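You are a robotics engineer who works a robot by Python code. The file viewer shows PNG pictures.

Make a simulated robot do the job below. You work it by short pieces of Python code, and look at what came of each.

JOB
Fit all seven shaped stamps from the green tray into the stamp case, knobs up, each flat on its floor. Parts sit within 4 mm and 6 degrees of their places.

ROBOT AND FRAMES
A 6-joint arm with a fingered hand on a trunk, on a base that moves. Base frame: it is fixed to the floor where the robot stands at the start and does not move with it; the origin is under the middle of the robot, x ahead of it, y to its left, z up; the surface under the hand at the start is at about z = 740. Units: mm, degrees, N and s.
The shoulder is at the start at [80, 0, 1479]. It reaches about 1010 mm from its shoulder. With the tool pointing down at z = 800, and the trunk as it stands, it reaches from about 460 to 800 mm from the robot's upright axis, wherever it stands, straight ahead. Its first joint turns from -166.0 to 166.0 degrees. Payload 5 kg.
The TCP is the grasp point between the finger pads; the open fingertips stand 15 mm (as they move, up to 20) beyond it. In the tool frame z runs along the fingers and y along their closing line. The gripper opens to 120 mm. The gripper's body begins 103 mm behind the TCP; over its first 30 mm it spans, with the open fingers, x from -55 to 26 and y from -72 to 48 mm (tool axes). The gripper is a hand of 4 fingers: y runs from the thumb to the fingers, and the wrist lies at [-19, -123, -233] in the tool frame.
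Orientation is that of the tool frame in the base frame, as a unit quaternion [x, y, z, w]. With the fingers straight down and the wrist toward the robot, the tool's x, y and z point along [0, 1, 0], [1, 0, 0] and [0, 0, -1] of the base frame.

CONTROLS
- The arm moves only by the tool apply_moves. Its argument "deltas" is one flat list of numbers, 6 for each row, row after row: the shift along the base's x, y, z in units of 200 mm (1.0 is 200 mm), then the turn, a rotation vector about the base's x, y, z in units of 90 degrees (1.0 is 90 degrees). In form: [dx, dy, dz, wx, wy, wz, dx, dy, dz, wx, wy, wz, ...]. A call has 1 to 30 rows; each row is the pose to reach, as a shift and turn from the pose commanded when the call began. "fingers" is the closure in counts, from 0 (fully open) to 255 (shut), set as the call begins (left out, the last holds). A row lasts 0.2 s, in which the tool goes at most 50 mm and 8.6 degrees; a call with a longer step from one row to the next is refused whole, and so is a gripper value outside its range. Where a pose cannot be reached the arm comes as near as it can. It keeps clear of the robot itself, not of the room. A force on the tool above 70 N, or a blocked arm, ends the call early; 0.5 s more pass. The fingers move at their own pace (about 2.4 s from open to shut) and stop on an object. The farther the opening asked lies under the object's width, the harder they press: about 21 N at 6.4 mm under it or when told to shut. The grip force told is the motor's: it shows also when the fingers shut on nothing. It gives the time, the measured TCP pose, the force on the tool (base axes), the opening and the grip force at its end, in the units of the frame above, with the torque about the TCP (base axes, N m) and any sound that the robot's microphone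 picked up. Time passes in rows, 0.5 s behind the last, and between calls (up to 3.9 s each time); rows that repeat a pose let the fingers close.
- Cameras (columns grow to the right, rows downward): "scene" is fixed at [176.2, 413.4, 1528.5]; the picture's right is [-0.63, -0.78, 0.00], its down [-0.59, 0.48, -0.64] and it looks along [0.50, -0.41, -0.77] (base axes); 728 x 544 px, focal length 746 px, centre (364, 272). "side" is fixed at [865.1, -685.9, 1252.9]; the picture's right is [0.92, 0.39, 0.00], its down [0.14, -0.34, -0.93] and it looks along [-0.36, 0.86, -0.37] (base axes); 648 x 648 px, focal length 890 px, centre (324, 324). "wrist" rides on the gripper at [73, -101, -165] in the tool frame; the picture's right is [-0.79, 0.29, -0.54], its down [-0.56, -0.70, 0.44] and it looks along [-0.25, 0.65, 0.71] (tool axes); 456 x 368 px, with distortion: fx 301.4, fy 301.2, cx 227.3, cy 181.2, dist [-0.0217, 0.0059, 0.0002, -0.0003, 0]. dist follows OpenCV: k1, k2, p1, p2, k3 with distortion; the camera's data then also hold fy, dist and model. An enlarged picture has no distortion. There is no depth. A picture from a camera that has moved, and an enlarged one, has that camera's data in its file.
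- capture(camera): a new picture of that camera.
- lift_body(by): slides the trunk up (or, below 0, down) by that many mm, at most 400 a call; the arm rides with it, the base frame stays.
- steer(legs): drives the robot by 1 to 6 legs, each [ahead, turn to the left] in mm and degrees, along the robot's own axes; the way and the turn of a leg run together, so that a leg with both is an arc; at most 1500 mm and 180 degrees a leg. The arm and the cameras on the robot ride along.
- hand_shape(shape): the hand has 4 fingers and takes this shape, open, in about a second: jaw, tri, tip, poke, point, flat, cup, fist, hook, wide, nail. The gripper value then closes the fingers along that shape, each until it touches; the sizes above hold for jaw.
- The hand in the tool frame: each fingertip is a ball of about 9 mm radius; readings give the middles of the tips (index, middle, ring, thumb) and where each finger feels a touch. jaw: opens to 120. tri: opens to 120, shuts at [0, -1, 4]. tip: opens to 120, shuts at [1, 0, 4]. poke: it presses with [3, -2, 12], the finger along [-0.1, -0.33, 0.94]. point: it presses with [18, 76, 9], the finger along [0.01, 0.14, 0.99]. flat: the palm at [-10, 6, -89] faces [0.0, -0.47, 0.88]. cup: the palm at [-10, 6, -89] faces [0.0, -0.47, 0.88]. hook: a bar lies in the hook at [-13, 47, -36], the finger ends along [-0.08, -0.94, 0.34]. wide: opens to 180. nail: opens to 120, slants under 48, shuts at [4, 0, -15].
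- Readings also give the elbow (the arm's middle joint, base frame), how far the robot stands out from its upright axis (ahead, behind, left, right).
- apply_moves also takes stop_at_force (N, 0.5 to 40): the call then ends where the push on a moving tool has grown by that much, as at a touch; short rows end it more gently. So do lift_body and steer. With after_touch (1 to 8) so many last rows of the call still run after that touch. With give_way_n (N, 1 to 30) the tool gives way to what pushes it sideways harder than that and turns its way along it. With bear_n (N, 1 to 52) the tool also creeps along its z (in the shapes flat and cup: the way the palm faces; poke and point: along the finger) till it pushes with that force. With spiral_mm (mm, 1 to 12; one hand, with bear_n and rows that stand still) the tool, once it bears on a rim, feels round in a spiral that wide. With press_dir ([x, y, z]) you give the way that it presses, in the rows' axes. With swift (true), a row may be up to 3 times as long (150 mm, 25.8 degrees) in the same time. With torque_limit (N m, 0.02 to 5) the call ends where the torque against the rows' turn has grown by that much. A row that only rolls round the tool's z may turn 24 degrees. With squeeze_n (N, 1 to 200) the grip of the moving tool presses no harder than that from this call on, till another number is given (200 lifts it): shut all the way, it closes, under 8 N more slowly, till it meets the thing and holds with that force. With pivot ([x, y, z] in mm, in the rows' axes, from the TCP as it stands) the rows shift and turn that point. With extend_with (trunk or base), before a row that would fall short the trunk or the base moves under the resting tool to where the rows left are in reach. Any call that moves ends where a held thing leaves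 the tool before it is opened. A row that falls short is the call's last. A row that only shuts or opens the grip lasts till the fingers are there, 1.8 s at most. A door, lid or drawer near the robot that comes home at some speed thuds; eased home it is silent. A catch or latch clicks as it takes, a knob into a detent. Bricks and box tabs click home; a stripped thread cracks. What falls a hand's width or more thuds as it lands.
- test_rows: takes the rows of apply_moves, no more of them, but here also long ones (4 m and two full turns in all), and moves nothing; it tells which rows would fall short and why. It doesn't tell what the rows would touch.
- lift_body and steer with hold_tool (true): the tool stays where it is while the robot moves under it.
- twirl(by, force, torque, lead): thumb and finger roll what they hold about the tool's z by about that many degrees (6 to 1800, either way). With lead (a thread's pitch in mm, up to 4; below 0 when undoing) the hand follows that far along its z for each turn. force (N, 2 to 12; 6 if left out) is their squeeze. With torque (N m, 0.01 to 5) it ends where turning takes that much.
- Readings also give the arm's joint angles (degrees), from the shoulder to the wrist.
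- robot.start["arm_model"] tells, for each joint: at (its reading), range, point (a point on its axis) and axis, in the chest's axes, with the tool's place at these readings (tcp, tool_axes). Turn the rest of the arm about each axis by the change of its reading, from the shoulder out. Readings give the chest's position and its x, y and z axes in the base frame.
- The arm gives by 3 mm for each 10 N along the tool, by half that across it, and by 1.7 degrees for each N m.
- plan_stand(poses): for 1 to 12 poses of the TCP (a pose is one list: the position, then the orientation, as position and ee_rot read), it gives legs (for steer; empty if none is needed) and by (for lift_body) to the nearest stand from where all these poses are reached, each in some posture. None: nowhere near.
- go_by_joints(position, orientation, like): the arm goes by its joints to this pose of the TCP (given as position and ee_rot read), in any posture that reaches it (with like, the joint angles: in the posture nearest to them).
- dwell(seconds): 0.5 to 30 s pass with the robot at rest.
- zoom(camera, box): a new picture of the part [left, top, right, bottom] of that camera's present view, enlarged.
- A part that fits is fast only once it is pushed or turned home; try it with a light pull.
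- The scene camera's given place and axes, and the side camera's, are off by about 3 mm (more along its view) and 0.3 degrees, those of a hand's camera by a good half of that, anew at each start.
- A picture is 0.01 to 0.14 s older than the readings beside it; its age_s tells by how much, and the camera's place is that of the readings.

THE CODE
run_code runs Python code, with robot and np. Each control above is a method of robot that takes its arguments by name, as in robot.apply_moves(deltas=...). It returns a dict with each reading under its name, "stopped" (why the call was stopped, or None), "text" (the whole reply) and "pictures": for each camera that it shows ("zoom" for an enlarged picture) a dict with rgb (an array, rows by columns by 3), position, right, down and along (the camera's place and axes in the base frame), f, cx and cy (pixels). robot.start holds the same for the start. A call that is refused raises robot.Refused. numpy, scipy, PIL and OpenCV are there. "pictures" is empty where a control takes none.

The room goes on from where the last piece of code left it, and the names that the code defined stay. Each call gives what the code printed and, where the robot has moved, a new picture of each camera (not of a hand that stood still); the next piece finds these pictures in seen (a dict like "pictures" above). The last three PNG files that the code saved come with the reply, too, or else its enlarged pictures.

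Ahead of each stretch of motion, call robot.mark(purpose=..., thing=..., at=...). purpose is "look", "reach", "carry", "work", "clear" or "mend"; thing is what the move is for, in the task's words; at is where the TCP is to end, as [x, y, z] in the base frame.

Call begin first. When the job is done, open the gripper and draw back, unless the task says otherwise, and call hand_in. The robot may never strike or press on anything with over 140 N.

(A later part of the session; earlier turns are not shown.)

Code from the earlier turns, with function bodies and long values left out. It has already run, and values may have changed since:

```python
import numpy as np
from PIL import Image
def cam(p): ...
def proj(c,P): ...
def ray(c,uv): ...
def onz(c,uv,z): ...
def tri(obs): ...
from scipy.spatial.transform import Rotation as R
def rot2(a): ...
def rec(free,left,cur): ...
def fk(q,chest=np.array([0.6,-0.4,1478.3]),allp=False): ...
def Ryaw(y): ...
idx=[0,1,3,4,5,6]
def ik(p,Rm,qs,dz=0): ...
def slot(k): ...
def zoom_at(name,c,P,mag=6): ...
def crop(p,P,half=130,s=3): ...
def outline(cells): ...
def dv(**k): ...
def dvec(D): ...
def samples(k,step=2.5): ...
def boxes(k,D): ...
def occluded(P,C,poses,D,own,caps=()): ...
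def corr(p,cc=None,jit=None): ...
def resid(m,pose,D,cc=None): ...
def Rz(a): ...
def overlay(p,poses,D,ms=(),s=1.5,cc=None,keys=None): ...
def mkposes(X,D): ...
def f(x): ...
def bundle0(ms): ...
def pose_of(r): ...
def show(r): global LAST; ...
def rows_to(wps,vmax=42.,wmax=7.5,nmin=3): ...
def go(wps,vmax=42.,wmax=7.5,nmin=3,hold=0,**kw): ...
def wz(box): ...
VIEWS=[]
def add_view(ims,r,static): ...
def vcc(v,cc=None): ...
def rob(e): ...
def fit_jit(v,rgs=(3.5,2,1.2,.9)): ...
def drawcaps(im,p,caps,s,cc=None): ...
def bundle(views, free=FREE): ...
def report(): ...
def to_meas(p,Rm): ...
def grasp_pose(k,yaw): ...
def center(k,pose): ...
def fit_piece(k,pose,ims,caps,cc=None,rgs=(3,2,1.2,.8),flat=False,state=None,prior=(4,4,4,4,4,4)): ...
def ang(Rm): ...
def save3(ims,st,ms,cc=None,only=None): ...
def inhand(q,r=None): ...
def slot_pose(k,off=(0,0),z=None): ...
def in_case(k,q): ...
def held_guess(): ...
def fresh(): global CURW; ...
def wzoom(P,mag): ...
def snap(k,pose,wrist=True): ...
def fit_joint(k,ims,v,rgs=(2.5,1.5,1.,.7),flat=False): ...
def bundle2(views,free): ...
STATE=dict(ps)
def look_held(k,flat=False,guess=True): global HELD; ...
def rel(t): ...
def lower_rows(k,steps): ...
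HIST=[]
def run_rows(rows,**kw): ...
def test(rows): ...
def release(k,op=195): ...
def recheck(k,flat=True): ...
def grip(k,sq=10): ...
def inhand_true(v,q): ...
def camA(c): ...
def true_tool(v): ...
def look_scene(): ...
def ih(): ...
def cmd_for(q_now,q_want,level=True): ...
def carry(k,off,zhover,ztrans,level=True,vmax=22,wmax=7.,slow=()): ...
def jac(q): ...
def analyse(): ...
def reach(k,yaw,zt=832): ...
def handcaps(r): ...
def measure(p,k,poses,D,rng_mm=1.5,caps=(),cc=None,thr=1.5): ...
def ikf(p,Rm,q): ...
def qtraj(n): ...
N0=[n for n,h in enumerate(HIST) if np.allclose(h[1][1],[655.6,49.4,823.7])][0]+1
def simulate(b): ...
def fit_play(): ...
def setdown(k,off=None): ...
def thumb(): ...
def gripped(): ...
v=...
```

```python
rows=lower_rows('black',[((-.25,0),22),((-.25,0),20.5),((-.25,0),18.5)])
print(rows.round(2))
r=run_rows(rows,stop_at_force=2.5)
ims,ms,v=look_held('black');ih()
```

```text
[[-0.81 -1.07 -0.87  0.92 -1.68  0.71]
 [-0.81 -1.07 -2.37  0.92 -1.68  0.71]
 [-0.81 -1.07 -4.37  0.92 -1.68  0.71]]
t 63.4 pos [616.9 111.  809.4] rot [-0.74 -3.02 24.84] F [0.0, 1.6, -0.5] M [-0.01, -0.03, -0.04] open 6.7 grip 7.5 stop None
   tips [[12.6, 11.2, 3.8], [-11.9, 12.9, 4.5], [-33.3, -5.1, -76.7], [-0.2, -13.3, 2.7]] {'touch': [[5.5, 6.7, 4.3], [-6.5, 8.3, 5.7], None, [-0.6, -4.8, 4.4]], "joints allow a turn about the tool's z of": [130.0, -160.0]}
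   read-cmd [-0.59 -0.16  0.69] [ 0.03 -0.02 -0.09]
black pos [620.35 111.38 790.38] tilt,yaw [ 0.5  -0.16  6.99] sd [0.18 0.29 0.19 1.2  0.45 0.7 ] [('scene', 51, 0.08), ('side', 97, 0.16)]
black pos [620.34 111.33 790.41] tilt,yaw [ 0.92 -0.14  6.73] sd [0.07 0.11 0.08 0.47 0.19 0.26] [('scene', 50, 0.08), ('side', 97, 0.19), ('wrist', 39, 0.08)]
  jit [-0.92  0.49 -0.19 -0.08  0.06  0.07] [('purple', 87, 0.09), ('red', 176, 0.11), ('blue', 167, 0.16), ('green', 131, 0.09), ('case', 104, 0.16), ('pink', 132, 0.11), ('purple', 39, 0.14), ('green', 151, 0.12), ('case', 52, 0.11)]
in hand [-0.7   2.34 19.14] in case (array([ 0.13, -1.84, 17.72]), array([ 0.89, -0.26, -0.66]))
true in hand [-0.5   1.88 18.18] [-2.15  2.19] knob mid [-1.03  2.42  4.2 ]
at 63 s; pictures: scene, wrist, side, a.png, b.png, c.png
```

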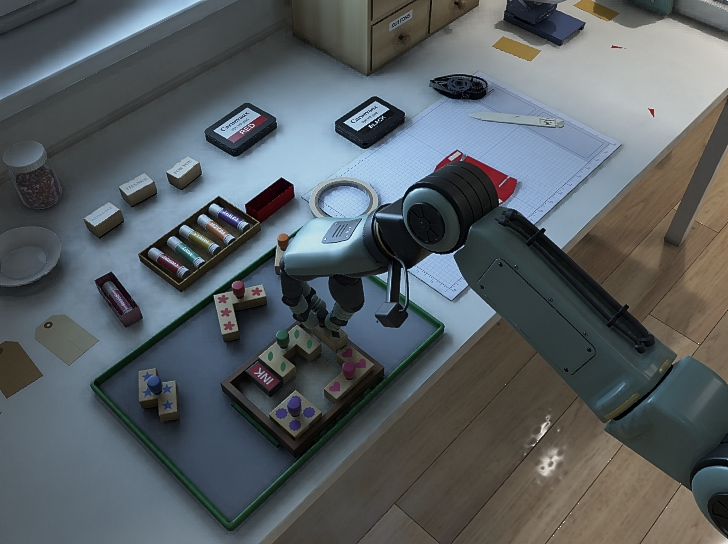

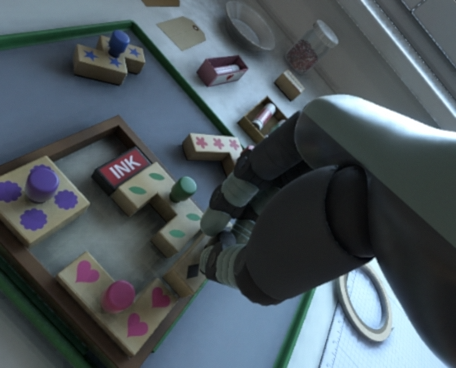

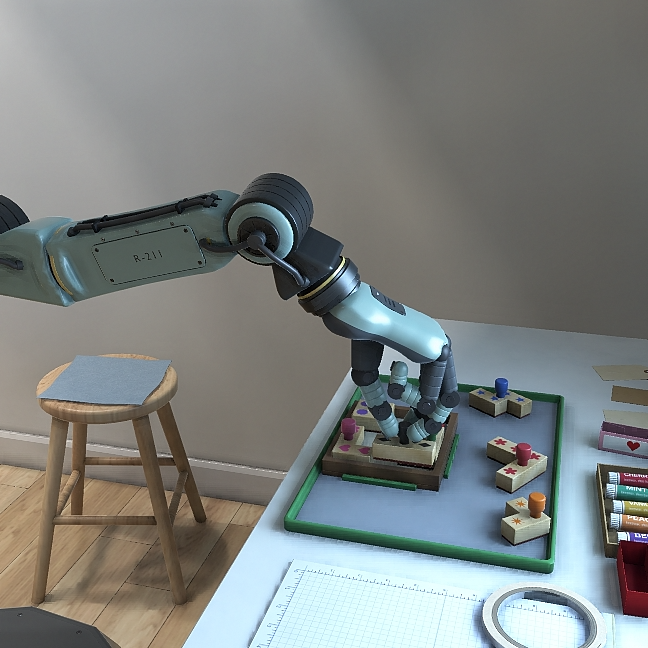

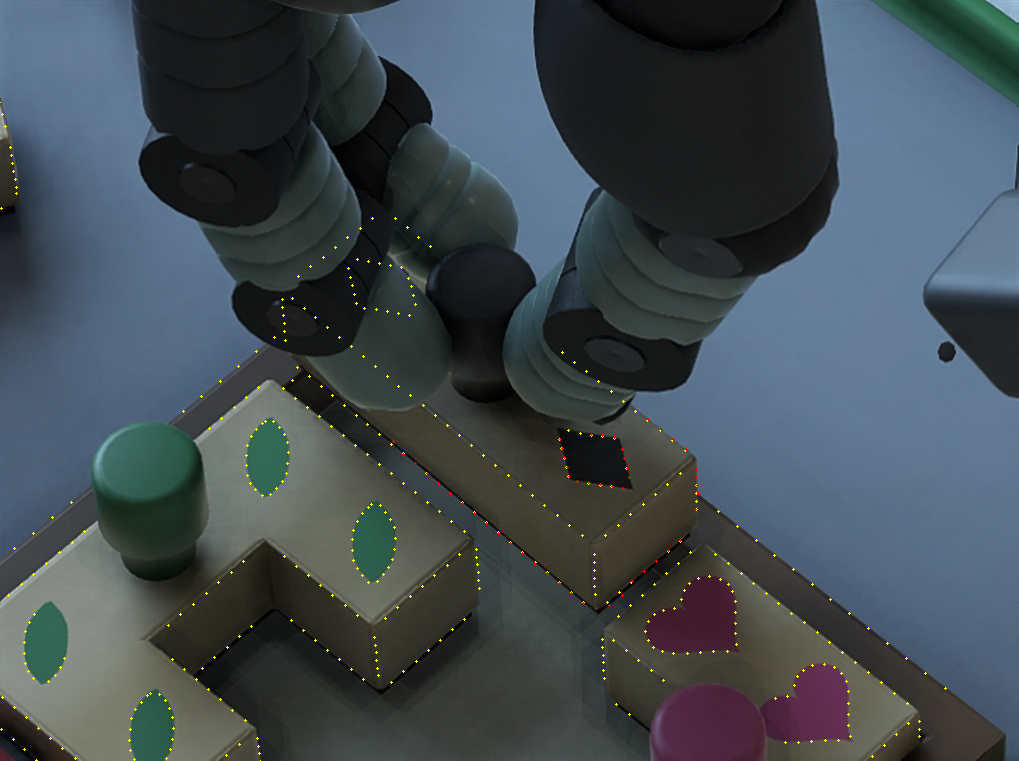

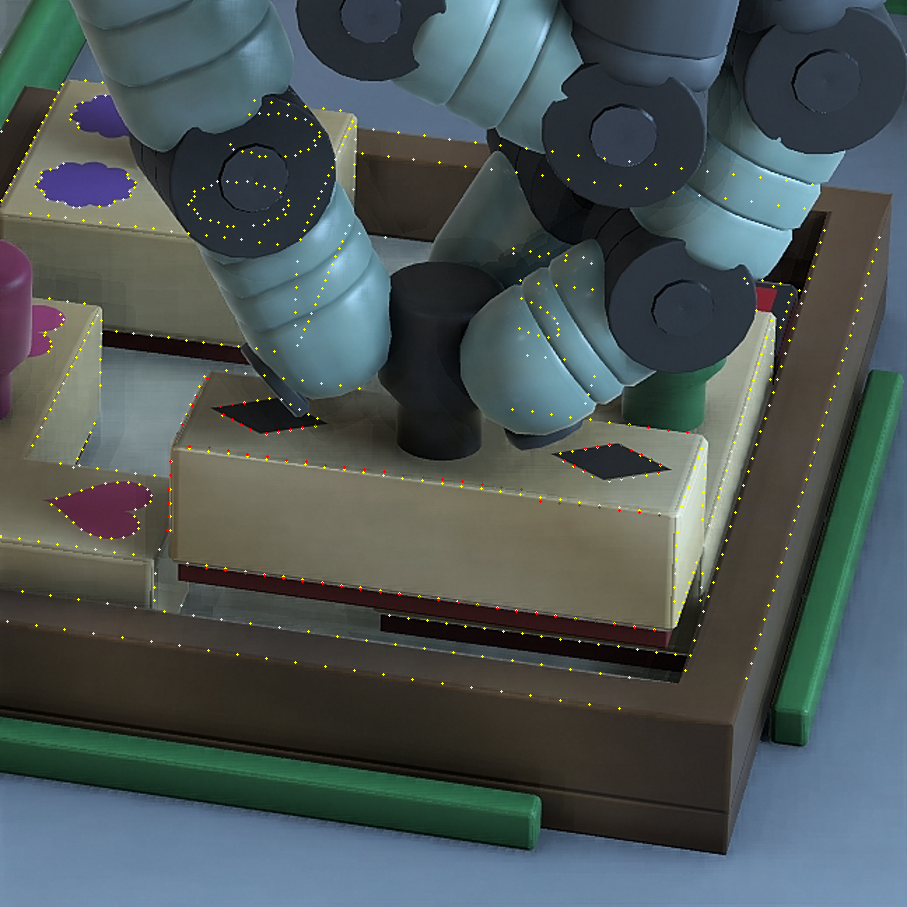

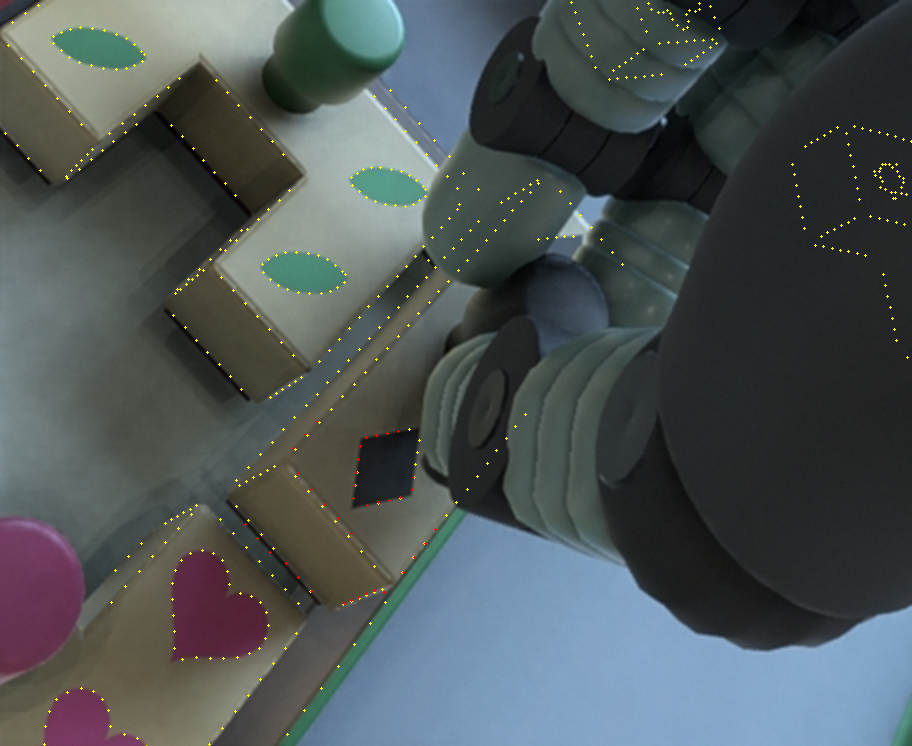

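```python
def playdata():
    data=[]
    for n in range(N0,len(HIST)):
        C,(Rr,pr),rows=HIST[n]
        vs=[v_ for v_ in VIEWS if np.allclose(v_['r']['position'],pr)]
        if not vs:continue
        Rt,pt=true_tool(vs[-1]);q=np.zeros(7);q[idx]=qtraj(n)[-1]
        data.append((n,jac(q),np.r_[pt-C[1],R.from_matrix(Rt@C[0].T).as_rotvec(degrees=True)],vs[-1]['r']['clock'],vs[-1]['r'],q))
    return data
o,_=simulate(np.ones(6)*.1)
for n,J,e,t,r_,q in playdata():
    print(t,e.round(2),'dq',np.linalg.solve(J,e).round(2),'state',(o[n]*10).round(1),'chest',r_['chest position'],np.round(r_['chest axes'][0][1:],4),np.round(r_['chest axes'][1][2],4),'jr-q',(np.array(r_['joint angles'])-q)[idx].round(2))
```

```text
24.9 [-0.    0.95  0.22 -0.16  0.32 -0.02] dq [-0.17  0.18 -0.2  -0.22 -0.11  0.31] state [-1.  -1.   1.  -0.4 -1.   1. ] chest [-0.0, 0.9, 1380.7] [ 0.     -0.0001] 0.0 jr-q [-0.15  0.19 -0.07 -0.27 -0.19  0.35]
26.6 [-0.03  0.96  0.01 -0.15  0.3  -0.01] dq [-0.17  0.17 -0.22 -0.21 -0.08  0.27] state [-1.  -1.   1.  -0.4 -1.   1. ] chest [-0.2, 0.9, 1380.7] [0. 0.] 0.0 jr-q [-0.15  0.09 -0.07 -0.27 -0.19  0.35]
27.8 [-0.33 -0.05 -1.47 -0.12  0.3  -0.06] dq [-0.05  0.14 -0.42 -0.17  0.07  0.08] state [-1.   0.3 -1.  -0.2  1.  -1. ] chest [-0.1, 0.9, 1380.7] [ 0.     -0.0001] 0.0 jr-q [-0.05  0.13 -0.18 -0.25 -0.08  0.19]
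32.0 [-0.4  -0.35 -0.02  0.05 -0.04  0.04] dq [ 0.07 -0.1   0.09  0.09  0.08 -0.08] state [ 1.  1.  1.  1. -1. -1.] chest [-0.0, 0.9, 1380.7] [ 0.     -0.0001] 0.0 jr-q [-0.01 -0.06  0.09  0.12  0.12 -0.09]
33.7 [-1.31 -0.28 -0.01 -0.22  0.14 -0.1 ] dq [-0.16 -0.07  0.14 -0.31 -0.29  0.19] state [-1.   1.   1.  -0.5 -1.  -1. ] chest [-0.2, 0.9, 1380.7] [0. 0.] 0.0 jr-q [-0.24 -0.02  0.09 -0.33 -0.25  0.24]
34.7 [-1.28  0.34  0.48 -0.24  0.11 -0.1 ] dq [-0.27 -0.05  0.19 -0.4  -0.35  0.3 ] state [-1.   1.   1.  -0.8 -1.  -0.7] chest [-0.1, 0.9, 1380.7] [0. 0.] 0.0 jr-q [-0.35 -0.04  0.1  -0.36 -0.26  0.26]
40.3 [-0.78 -0.   -0.32 -0.1  -0.01 -0.04] dq [-0.1  -0.04 -0.02 -0.09 -0.08  0.09] state [ 1.  1.  1. -1. -1. -1.] chest [-0.1, 1.0, 1380.7] [ 0.     -0.0001] -0.0001 jr-q [-0.08 -0.04  0.04 -0.14  0.01  0.05]
42.2 [-0.68  0.09 -0.29 -0.09 -0.09 -0.01] dq [-0.12 -0.07  0.   -0.13 -0.02  0.13] state [ 1.  1.  1. -1. -1. -1.] chest [-0.1, 1.1, 1380.7] [0. 0.] -0.0001 jr-q [-0.08 -0.04  0.04 -0.14  0.01  0.05]
48.6 [-0.43  0.72 -0.06  0.06 -0.26 -0.14] dq [-0.06 -0.3   0.46  0.02  0.2   0.1 ] state [-1.   1.   1.  -0.1 -1.   1. ] chest [-0.1, 1.0, 1380.7] [ 0.     -0.0001] -0.0001 jr-q [-0.01 -0.16  0.27  0.04  0.04  0.08]
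50.1 [-0.04  1.05  0.22 -0.08 -0.14  0.1 ] dq [-0.14 -0.06  0.16 -0.09  0.04  0.01] state [-1.  -0.3  1.  -1.  -1.   1. ] chest [-0.0, 1.0, 1380.7] [ 0.     -0.0002] -0.0001 jr-q [-0.13 -0.05  0.17 -0.03 -0.06 -0.  ]
51.0 [-0.74  0.96  0.66 -0.04 -0.21  0.05] dq [-0.12 -0.25  0.53 -0.05 -0.02  0.1 ] state [-1.  -0.6  1.  -1.  -1.   1. ] chest [-0.3, 0.8, 1380.8] [0.     0.0001] 0.0001 jr-q [-0.13 -0.18  0.41 -0.05 -0.12  0.03]
56.4 [-0.75  0.1   0.49  0.01  0.25 -0.23] dq [-0.04 -0.01  0.15 -0.15 -0.27  0.44] state [ 1.  -0.4  1.  -1.  -1.   1. ] chest [-0.2, 1.0, 1380.7] [0. 0.] -0.0001 jr-q [-0.11 -0.07  0.39 -0.36 -0.26  0.57]
58.1 [-0.67  0.26  0.33 -0.06  0.08 -0.21] dq [-0.1  -0.08  0.22 -0.25 -0.13  0.41] state [ 1.  -0.4  1.  -1.  -1.   1. ] chest [-0.1, 1.0, 1380.7] [0. 0.] -0.0001 jr-q [-0.11 -0.07  0.39 -0.36 -0.16  0.57]
62.4 [-0.47  1.48  0.5   0.05  0.17  0.11] dq [-0.14  0.08  0.03  0.02 -0.26  0.1 ] state [-1.  1.  1. -1. -1.  1.] chest [-0.2, 0.9, 1380.7] [0. 0.] 0.0 jr-q [-0.2   0.09  0.04  0.02 -0.31  0.18]
63.4 [-0.03 -0.13 -0.24 -0.01  0.03 -0.08] dq [-0.01 -0.   -0.02 -0.07  0.02  0.09] state [-1.  1.  1. -1. -1.  1.] chest [-0.0, 0.9, 1380.7] [ 0.     -0.0001] 0.0 jr-q [-0.12  0.01  0.07 -0.14 -0.05  0.1 ]
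at 63 s; pictures: none, as the robot has not moved
```

```python
def shift_rows(k,steps,yaw=0.,tilt=(0,0)):
    """plain shifts of the held stamp to (offset, height); optional small turn about the stamp"""
    o,_=in_case(k,STATE[k]);Rc=STATE['case'][0];p=true_tool(VIEWS[-1])[1];q=STATE[k][1];L=[]
    for i,(off,h) in enumerate(steps):
        rv=Rc@np.r_[tilt,yaw]*min(1,(i+1)/2);dR=R.from_rotvec(rv,degrees=True).as_matrix()
        L.append(np.r_[Rc@(np.r_[off,h]-o)+dR@(p-q)-(p-q),rv])
    return np.array(L)
rows=shift_rows('black',[((0,-1.2),16.5),((0,-.6),15),((-.1,-.2),13.2),((-.1,-.2),11.2)],yaw=.6)
print(rows.round(2))
r=run_rows(rows,stop_at_force=2.5)
ims,ms,v=look_held('black');ih()
```

```text
[[-0.21  0.6  -1.22  0.    0.    0.3 ]
 [-0.29  1.18 -2.72  0.    0.    0.6 ]
 [-0.44  1.57 -4.52  0.    0.    0.6 ]
 [-0.44  1.57 -6.52  0.    0.    0.6 ]]
t 64.7 pos [616.2 113.9 801.7] rot [-0.74 -2.86 25.41] F [0.0, 0.1, -0.4] M [0.02, 0.02, 0.0] open 6.7 grip 8.3 stop None
   tips [[12.6, 11.2, 3.8], [-11.9, 12.9, 4.5], [-33.3, -5.1, -76.7], [-0.2, -13.3, 2.7]] {'touch': [[4.7, 7.0, 5.3], [-6.9, 8.1, 4.9], None, [-1.4, -4.9, 4.1]], "joints allow a turn about the tool's z of": [140.0, -160.0]}
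   read-cmd [-0.85  1.18 -0.49] [-0.02  0.14 -0.12]
black pos [619.73 113.5  783.25] tilt,yaw [-0.29 -0.51  7.01] sd [0.22 0.54 0.34 1.2  0.79 1.35] [('scene', 37, 0.03), ('side', 93, 0.18)]
black pos [619.73 113.51 783.33] tilt,yaw [-0.54 -0.64  6.85] sd [0.08 0.22 0.14 0.45 0.31 0.53] [('scene', 36, 0.06), ('side', 91, 0.24), ('wrist', 29, 0.09)]
  jit [-0.81  0.31 -0.42 -0.02  0.07  0.08] [('purple', 99, 0.11), ('red', 158, 0.1), ('blue', 162, 0.18), ('green', 120, 0.07), ('case', 106, 0.17), ('pink', 132, 0.13), ('purple', 48, 0.12), ('green', 134, 0.12), ('case', 50, 0.09)]
in hand [-1.44  2.18 18.52] in case (array([-0.21,  0.4 , 10.64]), array([-0.62, -0.57, -0.54]))
true in hand [-0.67  1.89 18.07] [-0.61  2.3 ] knob mid [-0.82  2.45  4.08]
at 65 s; pictures: scene, wrist, side, a.png, b.png, c.png
```

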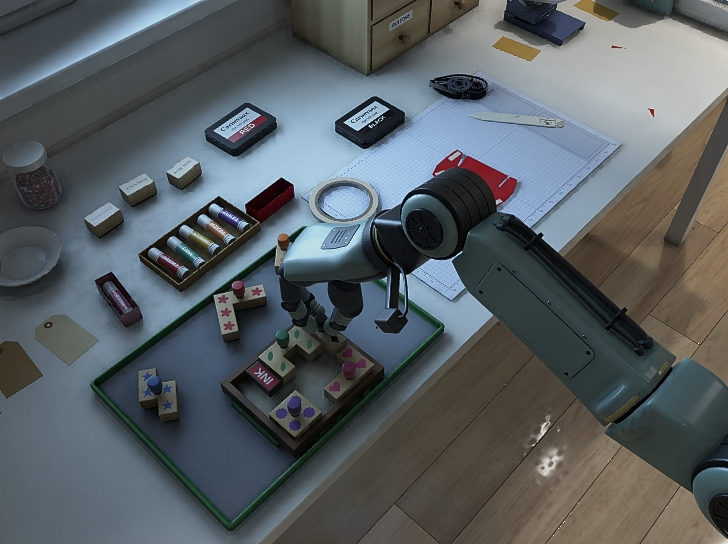

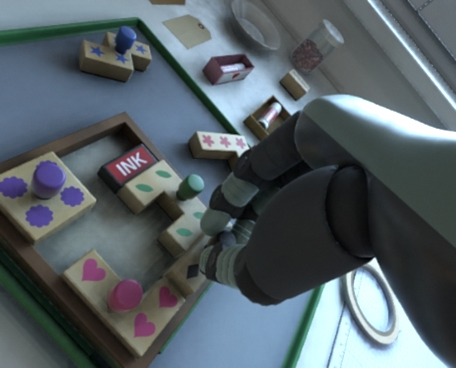

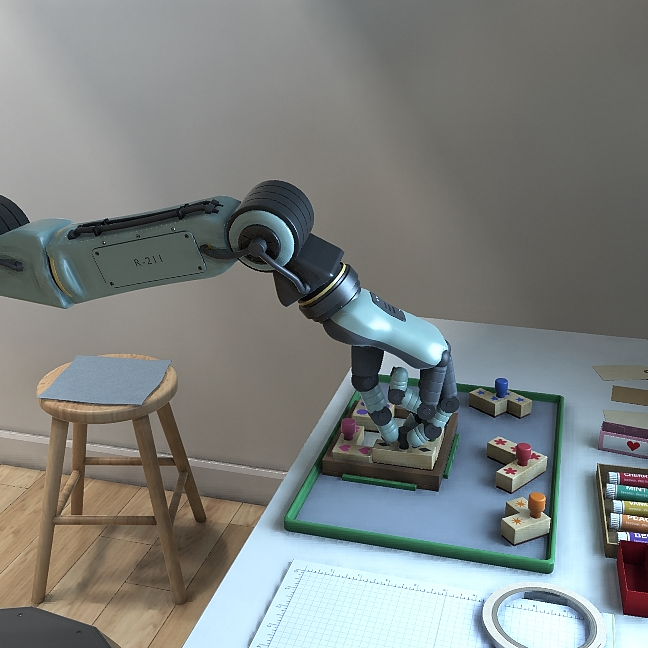

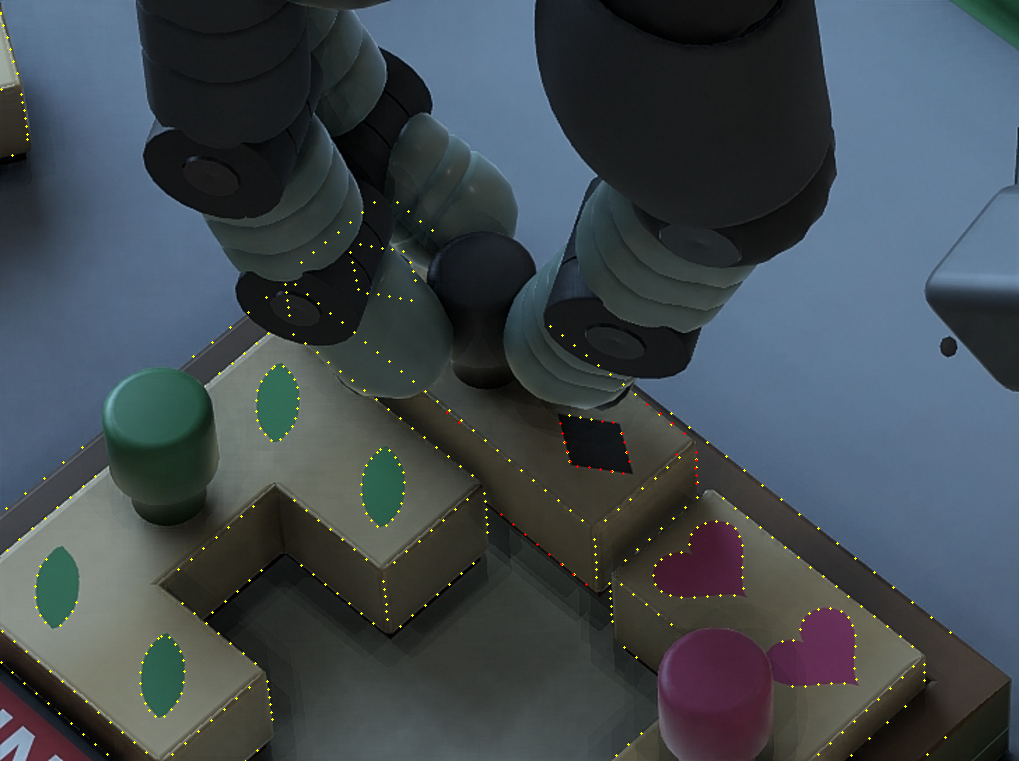

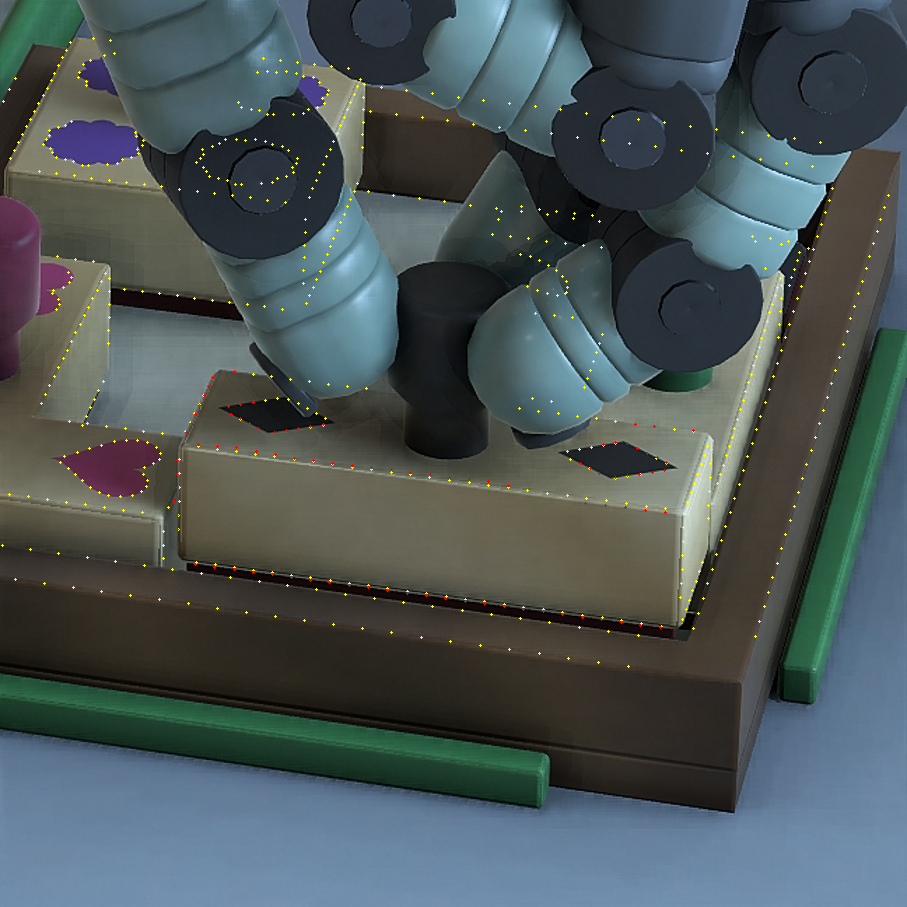

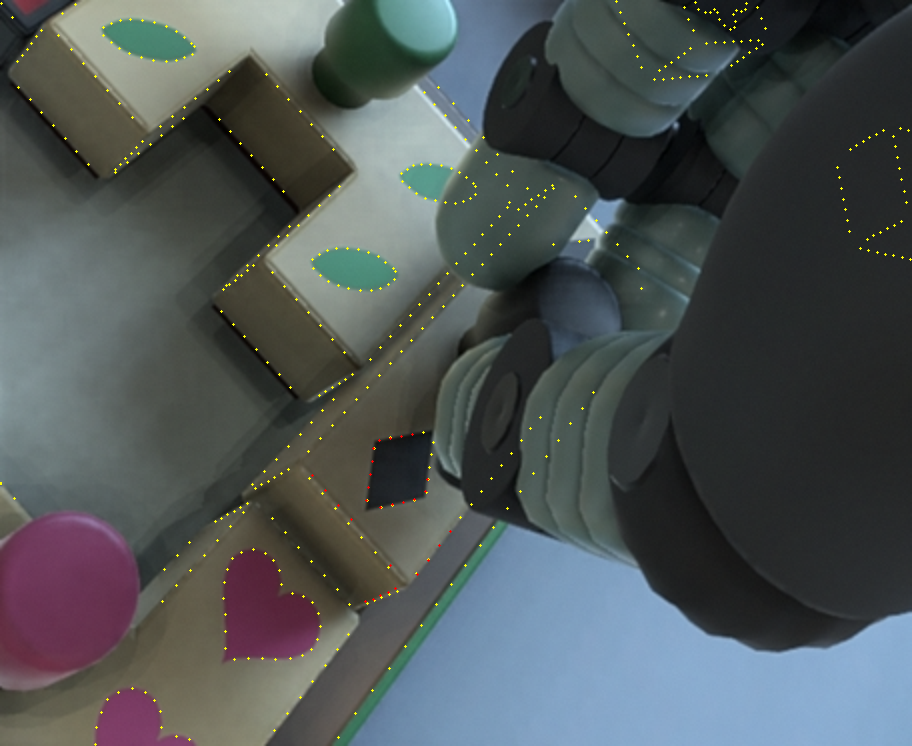

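```python
rows=shift_rows('black',[((-.2,.4),9),((-.2,.4),7),((-.1,0),4.5),((0,-.5),2.3),((0,-.5),.8),((0,-.5),-.3)])
r=run_rows(rows,stop_at_force=3)
ims,ms,v=look_held('black');ih()
```

```text
t 66.3 pos [617.3 112.4 790.8] rot [-0.9  -3.02 25.41] F [0.4, 0.4, 0.3] M [-0.01, -0.01, -0.02] open 6.7 grip 8.0 stop None
   tips [[12.6, 11.2, 3.8], [-11.9, 12.9, 4.5], [-33.3, -5.1, -76.7], [-0.2, -13.3, 2.7]] {'touch': [[5.3, 6.8, 5.4], [-7.4, 6.7, 4.8], None, [-1.1, -5.7, 3.8]], "joints allow a turn about the tool's z of": [180.0, -160.0]}
   read-cmd [-0.08  0.54 -0.45] [-0.14 -0.06 -0.13]
black pos [619.85 112.33 772.91] tilt,yaw [ 0.4  -0.19  7.37] sd [0.26 0.5  0.33 1.22 0.78 1.25] [('scene', 48, 0.09), ('side', 62, 0.22)]
black pos [619.88 112.42 772.9 ] tilt,yaw [-0.12 -0.13  7.52] sd [0.08 0.18 0.12 0.44 0.27 0.45] [('scene', 48, 0.04), ('side', 50, 0.03), ('wrist', 26, 0.06)]
  jit [-0.16  0.63  0.46 -0.1   0.09  0.05] [('purple', 97, 0.1), ('red', 164, 0.1), ('blue', 114, 0.16), ('green', 115, 0.06), ('case', 105, 0.18), ('pink', 135, 0.12), ('purple', 47, 0.12), ('green', 117, 0.11), ('case', 45, 0.08)]
in hand [-0.61  1.48 18.01] in case (array([-0.19, -0.7 ,  0.2 ]), array([-0.13, -0.11,  0.12]))
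true in hand [-0.33  1.86 18.04] [-1.22  2.59] knob mid [-0.63  2.5   4.06]
at 66 s; pictures: scene, wrist, side, a.png, b.png, c.png
```

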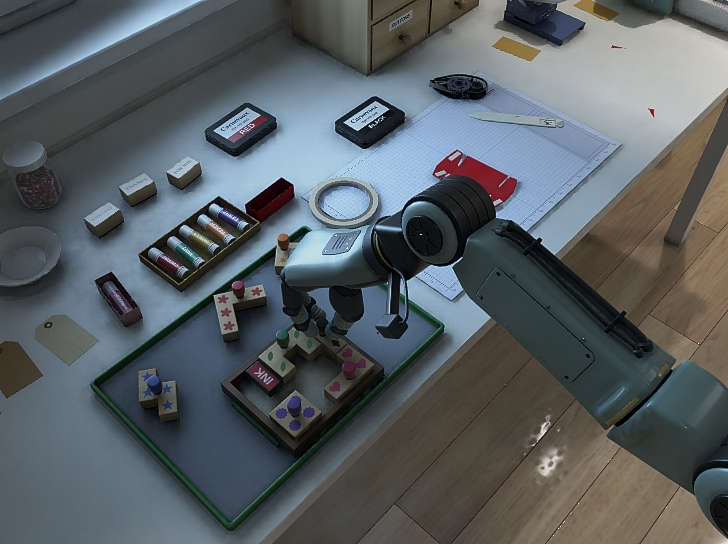

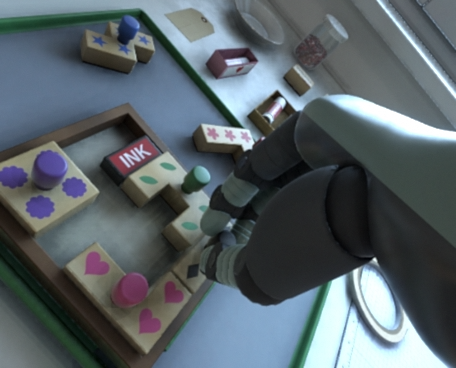

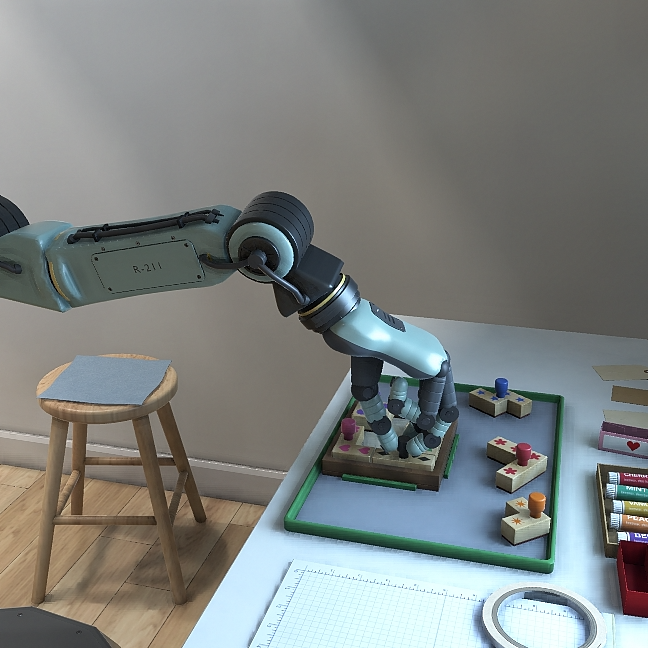

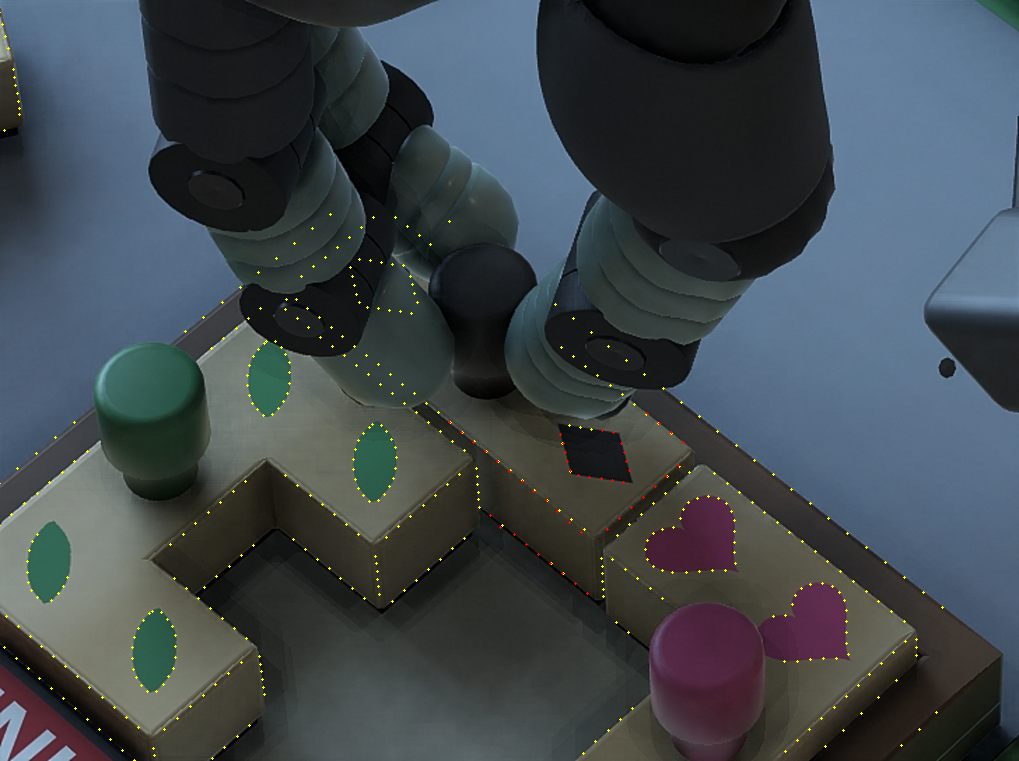

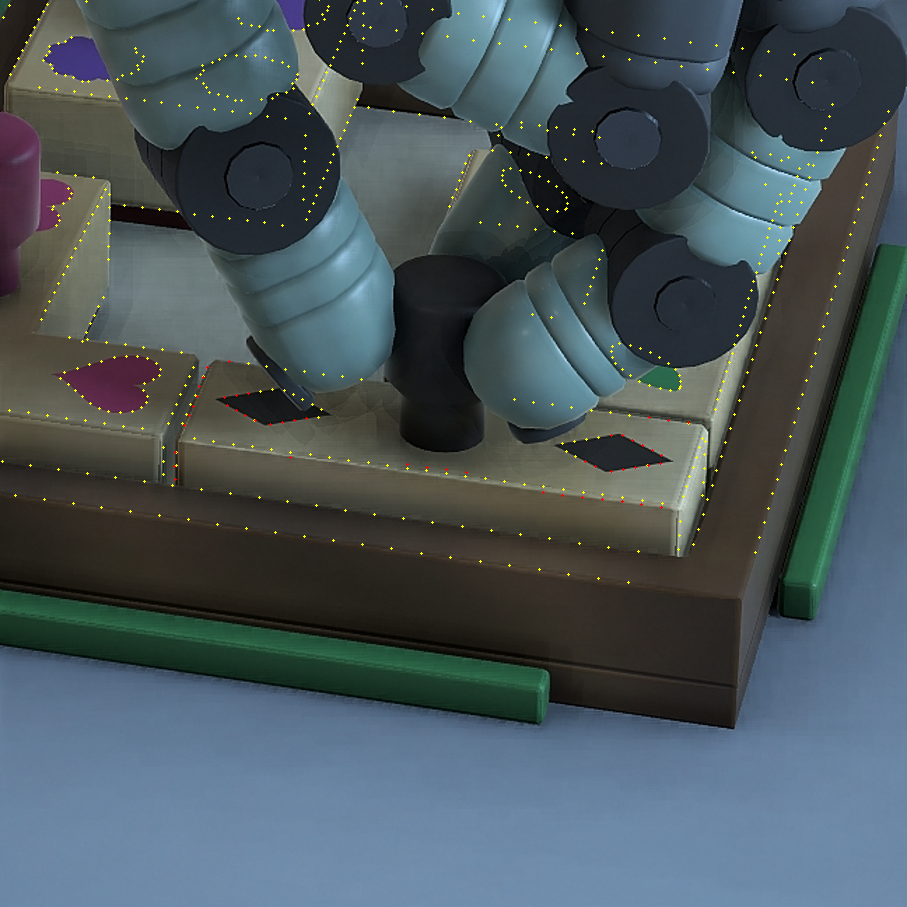

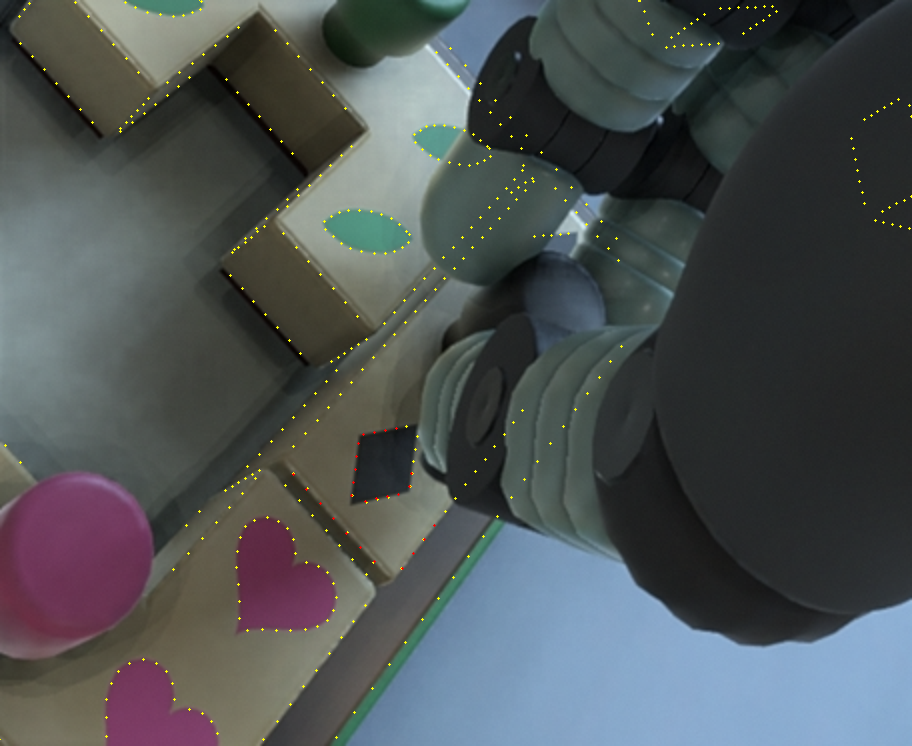

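```python
r=release('black',208)
r=reach('red',-35)
recheck('black',False);recheck('green',False)
v=look_scene();print(inhand_true(v,STATE['red']));thumb()
```

```text
t 68.7 pos [616.5 111.7 824.7] rot [-0.9  -3.02 25.41] F [0.6, -0.1, -0.1] M [0.02, -0.04, -0.01] open 23.0 grip 0.0 stop None
   tips [[12.0, 20.1, 3.5], [-12.5, 20.0, 5.5], [-33.2, -7.7, -65.6], [0.2, -20.9, 3.2]] {"joints allow a turn about the tool's z of": [120.0, -120.0]}
   read-cmd [-0.88 -0.16  1.45] [-0.14 -0.06 -0.13]
['every row is in reach', 'fingertips at the last pose, as now bent (base frame): [[761.0, 156.0, 782.0], [747.0, 137.0, 781.0], [712.0, 136.0, 852.0], [720.0, 170.0, 783.0]]']
t 71.8 pos [737.9 159.1 787.1] rot [ -0.08   0.25 -34.82] F [0.5, 0.4, -0.3] M [-0.04, 0.01, -0.02] open 26.4 grip 0.1 stop None
   tips [[11.8, 22.9, 4.1], [-11.4, 21.7, 5.5], [-33.2, -7.7, -65.6], [0.1, -23.4, 2.7]] {"joints allow a turn about the tool's z of": [30.0, -110.0]}
   read-cmd [-0.3   1.68  1.89] [-0.    0.26  0.18]
black pos [619.84 112.57 772.99] tilt,yaw [ 0.39 -0.24  7.46] sd [0.14 0.27 0.16 0.45 0.44 0.75] [('scene', 16, 0.15), ('side', 91, 0.06)]
   in case (array([-0.21, -0.54,  0.29]), array([ 0.36, -0.29,  0.07]))
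green pos [635.99 159.88 772.82] tilt,yaw [-0.06 -0.02 97.84] sd [0.04 0.05 0.07 0.16 0.21 0.1 ] [('scene', 165, 0.07), ('side', 71, 0.03)]
   in case (array([-0.11,  0.3 ,  0.12]), array([-0.06, -0.01,  0.45]))
[('red', 36, 0.14), ('red', 195, 0.1), ('case', 6, 0.22)] [-1.41  0.65  0.17 -0.15  0.18 -0.18]
(array([ 0.21280405,  0.8410617 , 18.1365656 ]), array([-0.00759947, -0.00049724, -0.999971  ]))
at 72 s; pictures: scene, wrist, side, a.png
```

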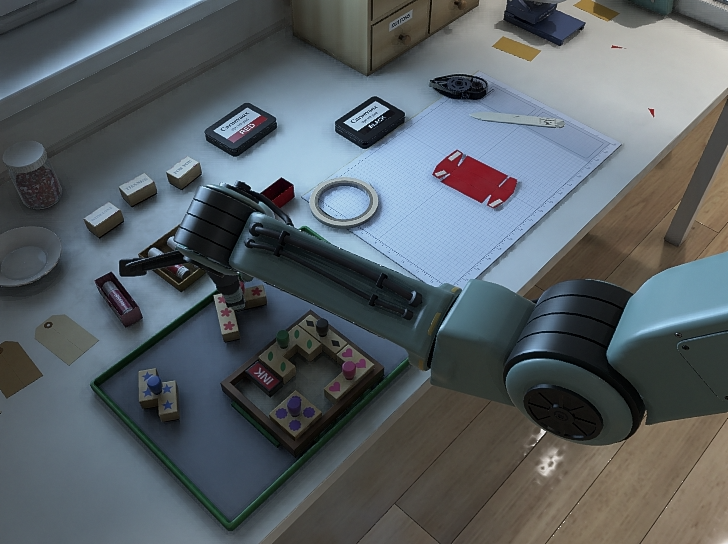

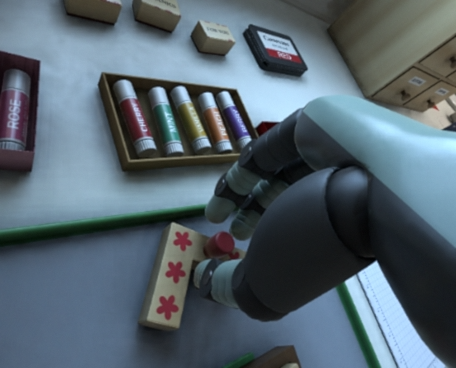

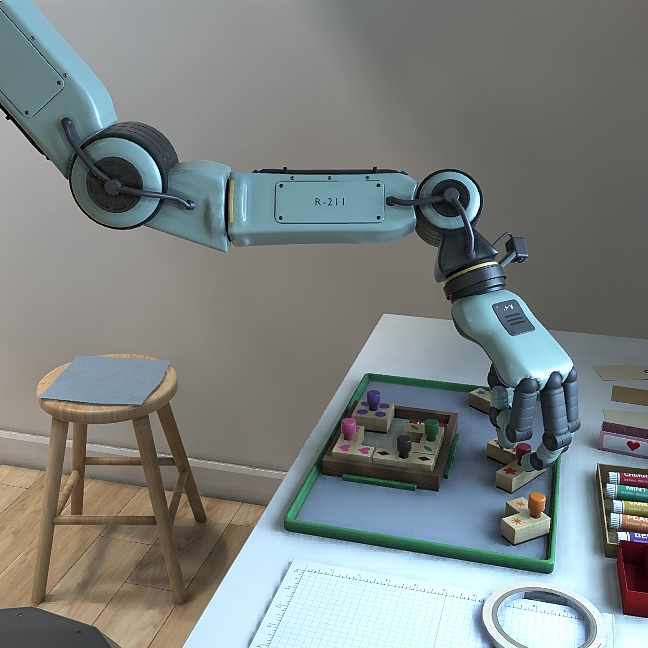

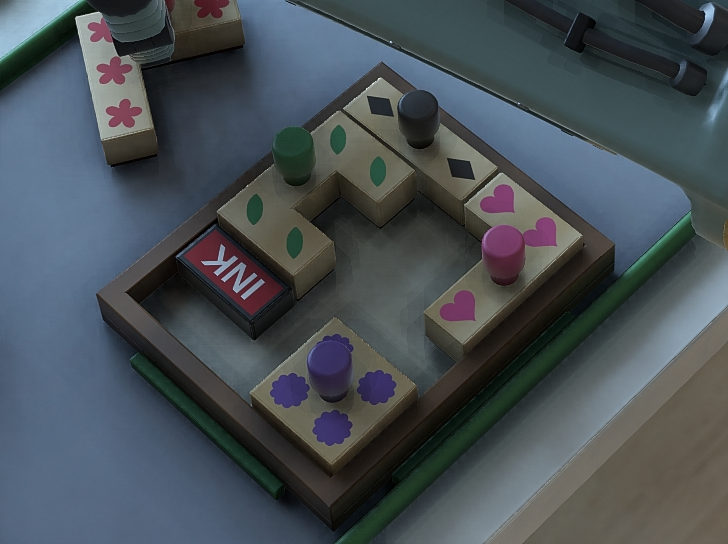

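```python
r=run_rows(np.zeros((3,6)),fingers=255,squeeze_n=8)
ims,ms,v=look_held('red',guess=False);ih()
if gripped() and np.abs(ang(STATE['red'][0])[:2]).max()<2.5:
    r=carry('red',(-.3,-.2),797,821,wmax=7.9,slow=(2,6,13),level=False)
    if r['stopped'] is None:
        ims,ms,v=look_held('red');ih()
```

```text
t 73.5 pos [737.6 159.  787.1] rot [ -0.08   0.25 -34.82] F [0.3, -0.8, 0.6] M [-0.05, 0.0, 0.02] open 6.9 grip 5.4 stop None
   tips [[10.6, 13.5, 4.6], [-12.5, 10.7, 5.0], [-33.1, -8.2, -70.0], [1.2, -14.2, 2.3]] {'mean force': [0.07, -0.08, 0.0], 'touch': [[4.8, 7.5, 4.3], [-6.6, 5.2, 4.7], None, [0.9, -6.0, 4.0]], "joints allow a turn about the tool's z of": [30.0, -110.0]}
   read-cmd [-0.6   1.58  1.89] [-0.    0.26  0.18]
red pos [739.63 157.53 766.88] tilt,yaw [ -0.1   -0.05 155.75] sd [0.11 0.13 0.16 0.28 0.51 0.19] [('scene', 108, 0.04), ('side', 161, 0.07)]
red pos [739.61 157.54 766.87] tilt,yaw [ -0.09   0.03 155.77] sd [0.04 0.05 0.06 0.1  0.17 0.07] [('scene', 108, 0.04), ('side', 161, 0.06), ('wrist', 195, 0.05)]
  jit [-0.67  0.72  0.06 -0.09  0.05  0.01] [('case', 8, 0.23), ('case', 8, 0.23)]
in hand [ 0.    2.55 20.22] in case (array([124.35, -81.35,  -5.82]), array([  -0.08,    0.04, -121.62]))
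true in hand [ 1.3   1.43 18.15] [-0.11 -0.04] knob mid [1.27 1.42 4.15]
29
['every row is in reach', 'fingertips at the last pose, as now bent (base frame): [[596.0, 235.0, 811.0], [619.0, 230.0, 811.0], [639.0, 211.0, 886.0], [605.0, 207.0, 813.0]]']
t 79.6 pos [608.  221.7 815.7] rot [ 0.    0.   86.33] F [0.6, -0.7, -1.5] M [-0.02, 0.04, 0.02] open 6.3 grip 5.9 stop None
   tips [[11.6, 12.7, 4.5], [-11.5, 9.8, 4.1], [-33.2, -4.8, -77.4], [0.2, -12.7, 2.4]] {'touch': [[7.0, 8.3, 5.1], [-6.3, 5.8, 4.8], None, [1.1, -5.1, 4.0]], "joints allow a turn about the tool's z of": [210.0, -70.0]}
   read-cmd [0.83 1.14 0.36] [-0.   -0.   -0.29]
red pos [605.91 223.71 797.34] tilt,yaw [ -0.32  -0.03 -78.56] sd [0.12 0.11 0.1  0.23 0.3  0.21] [('scene', 193, 0.07), ('side', 219, 0.05)]
red pos [605.89 223.66 797.35] tilt,yaw [ -0.37  -0.1  -78.56] sd [0.04 0.04 0.04 0.08 0.1  0.07] [('scene', 189, 0.05), ('side', 201, 0.02), ('wrist', 175, 0.06)]
  jit [ 1.23 -0.84  0.08 -0.06 -0.04  0.08] [('purple', 36, 0.12), ('case', 13, 0.09), ('pink', 26, 0.19), ('purple', 146, 0.1), ('green', 44, 0.13), ('case', 24, 0.25), ('green', 19, 0.13)]
in hand [ 2.23  1.82 18.35] in case (array([ 0.24,  1.42, 24.66]), array([-0.38, -0.05,  4.05]))
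true in hand [ 1.58  1.81 18.33] [0.16 0.38] knob mid [1.61 1.9  4.33]
at 80 s; pictures: scene, wrist, side, a.png, b.png, c.png
```

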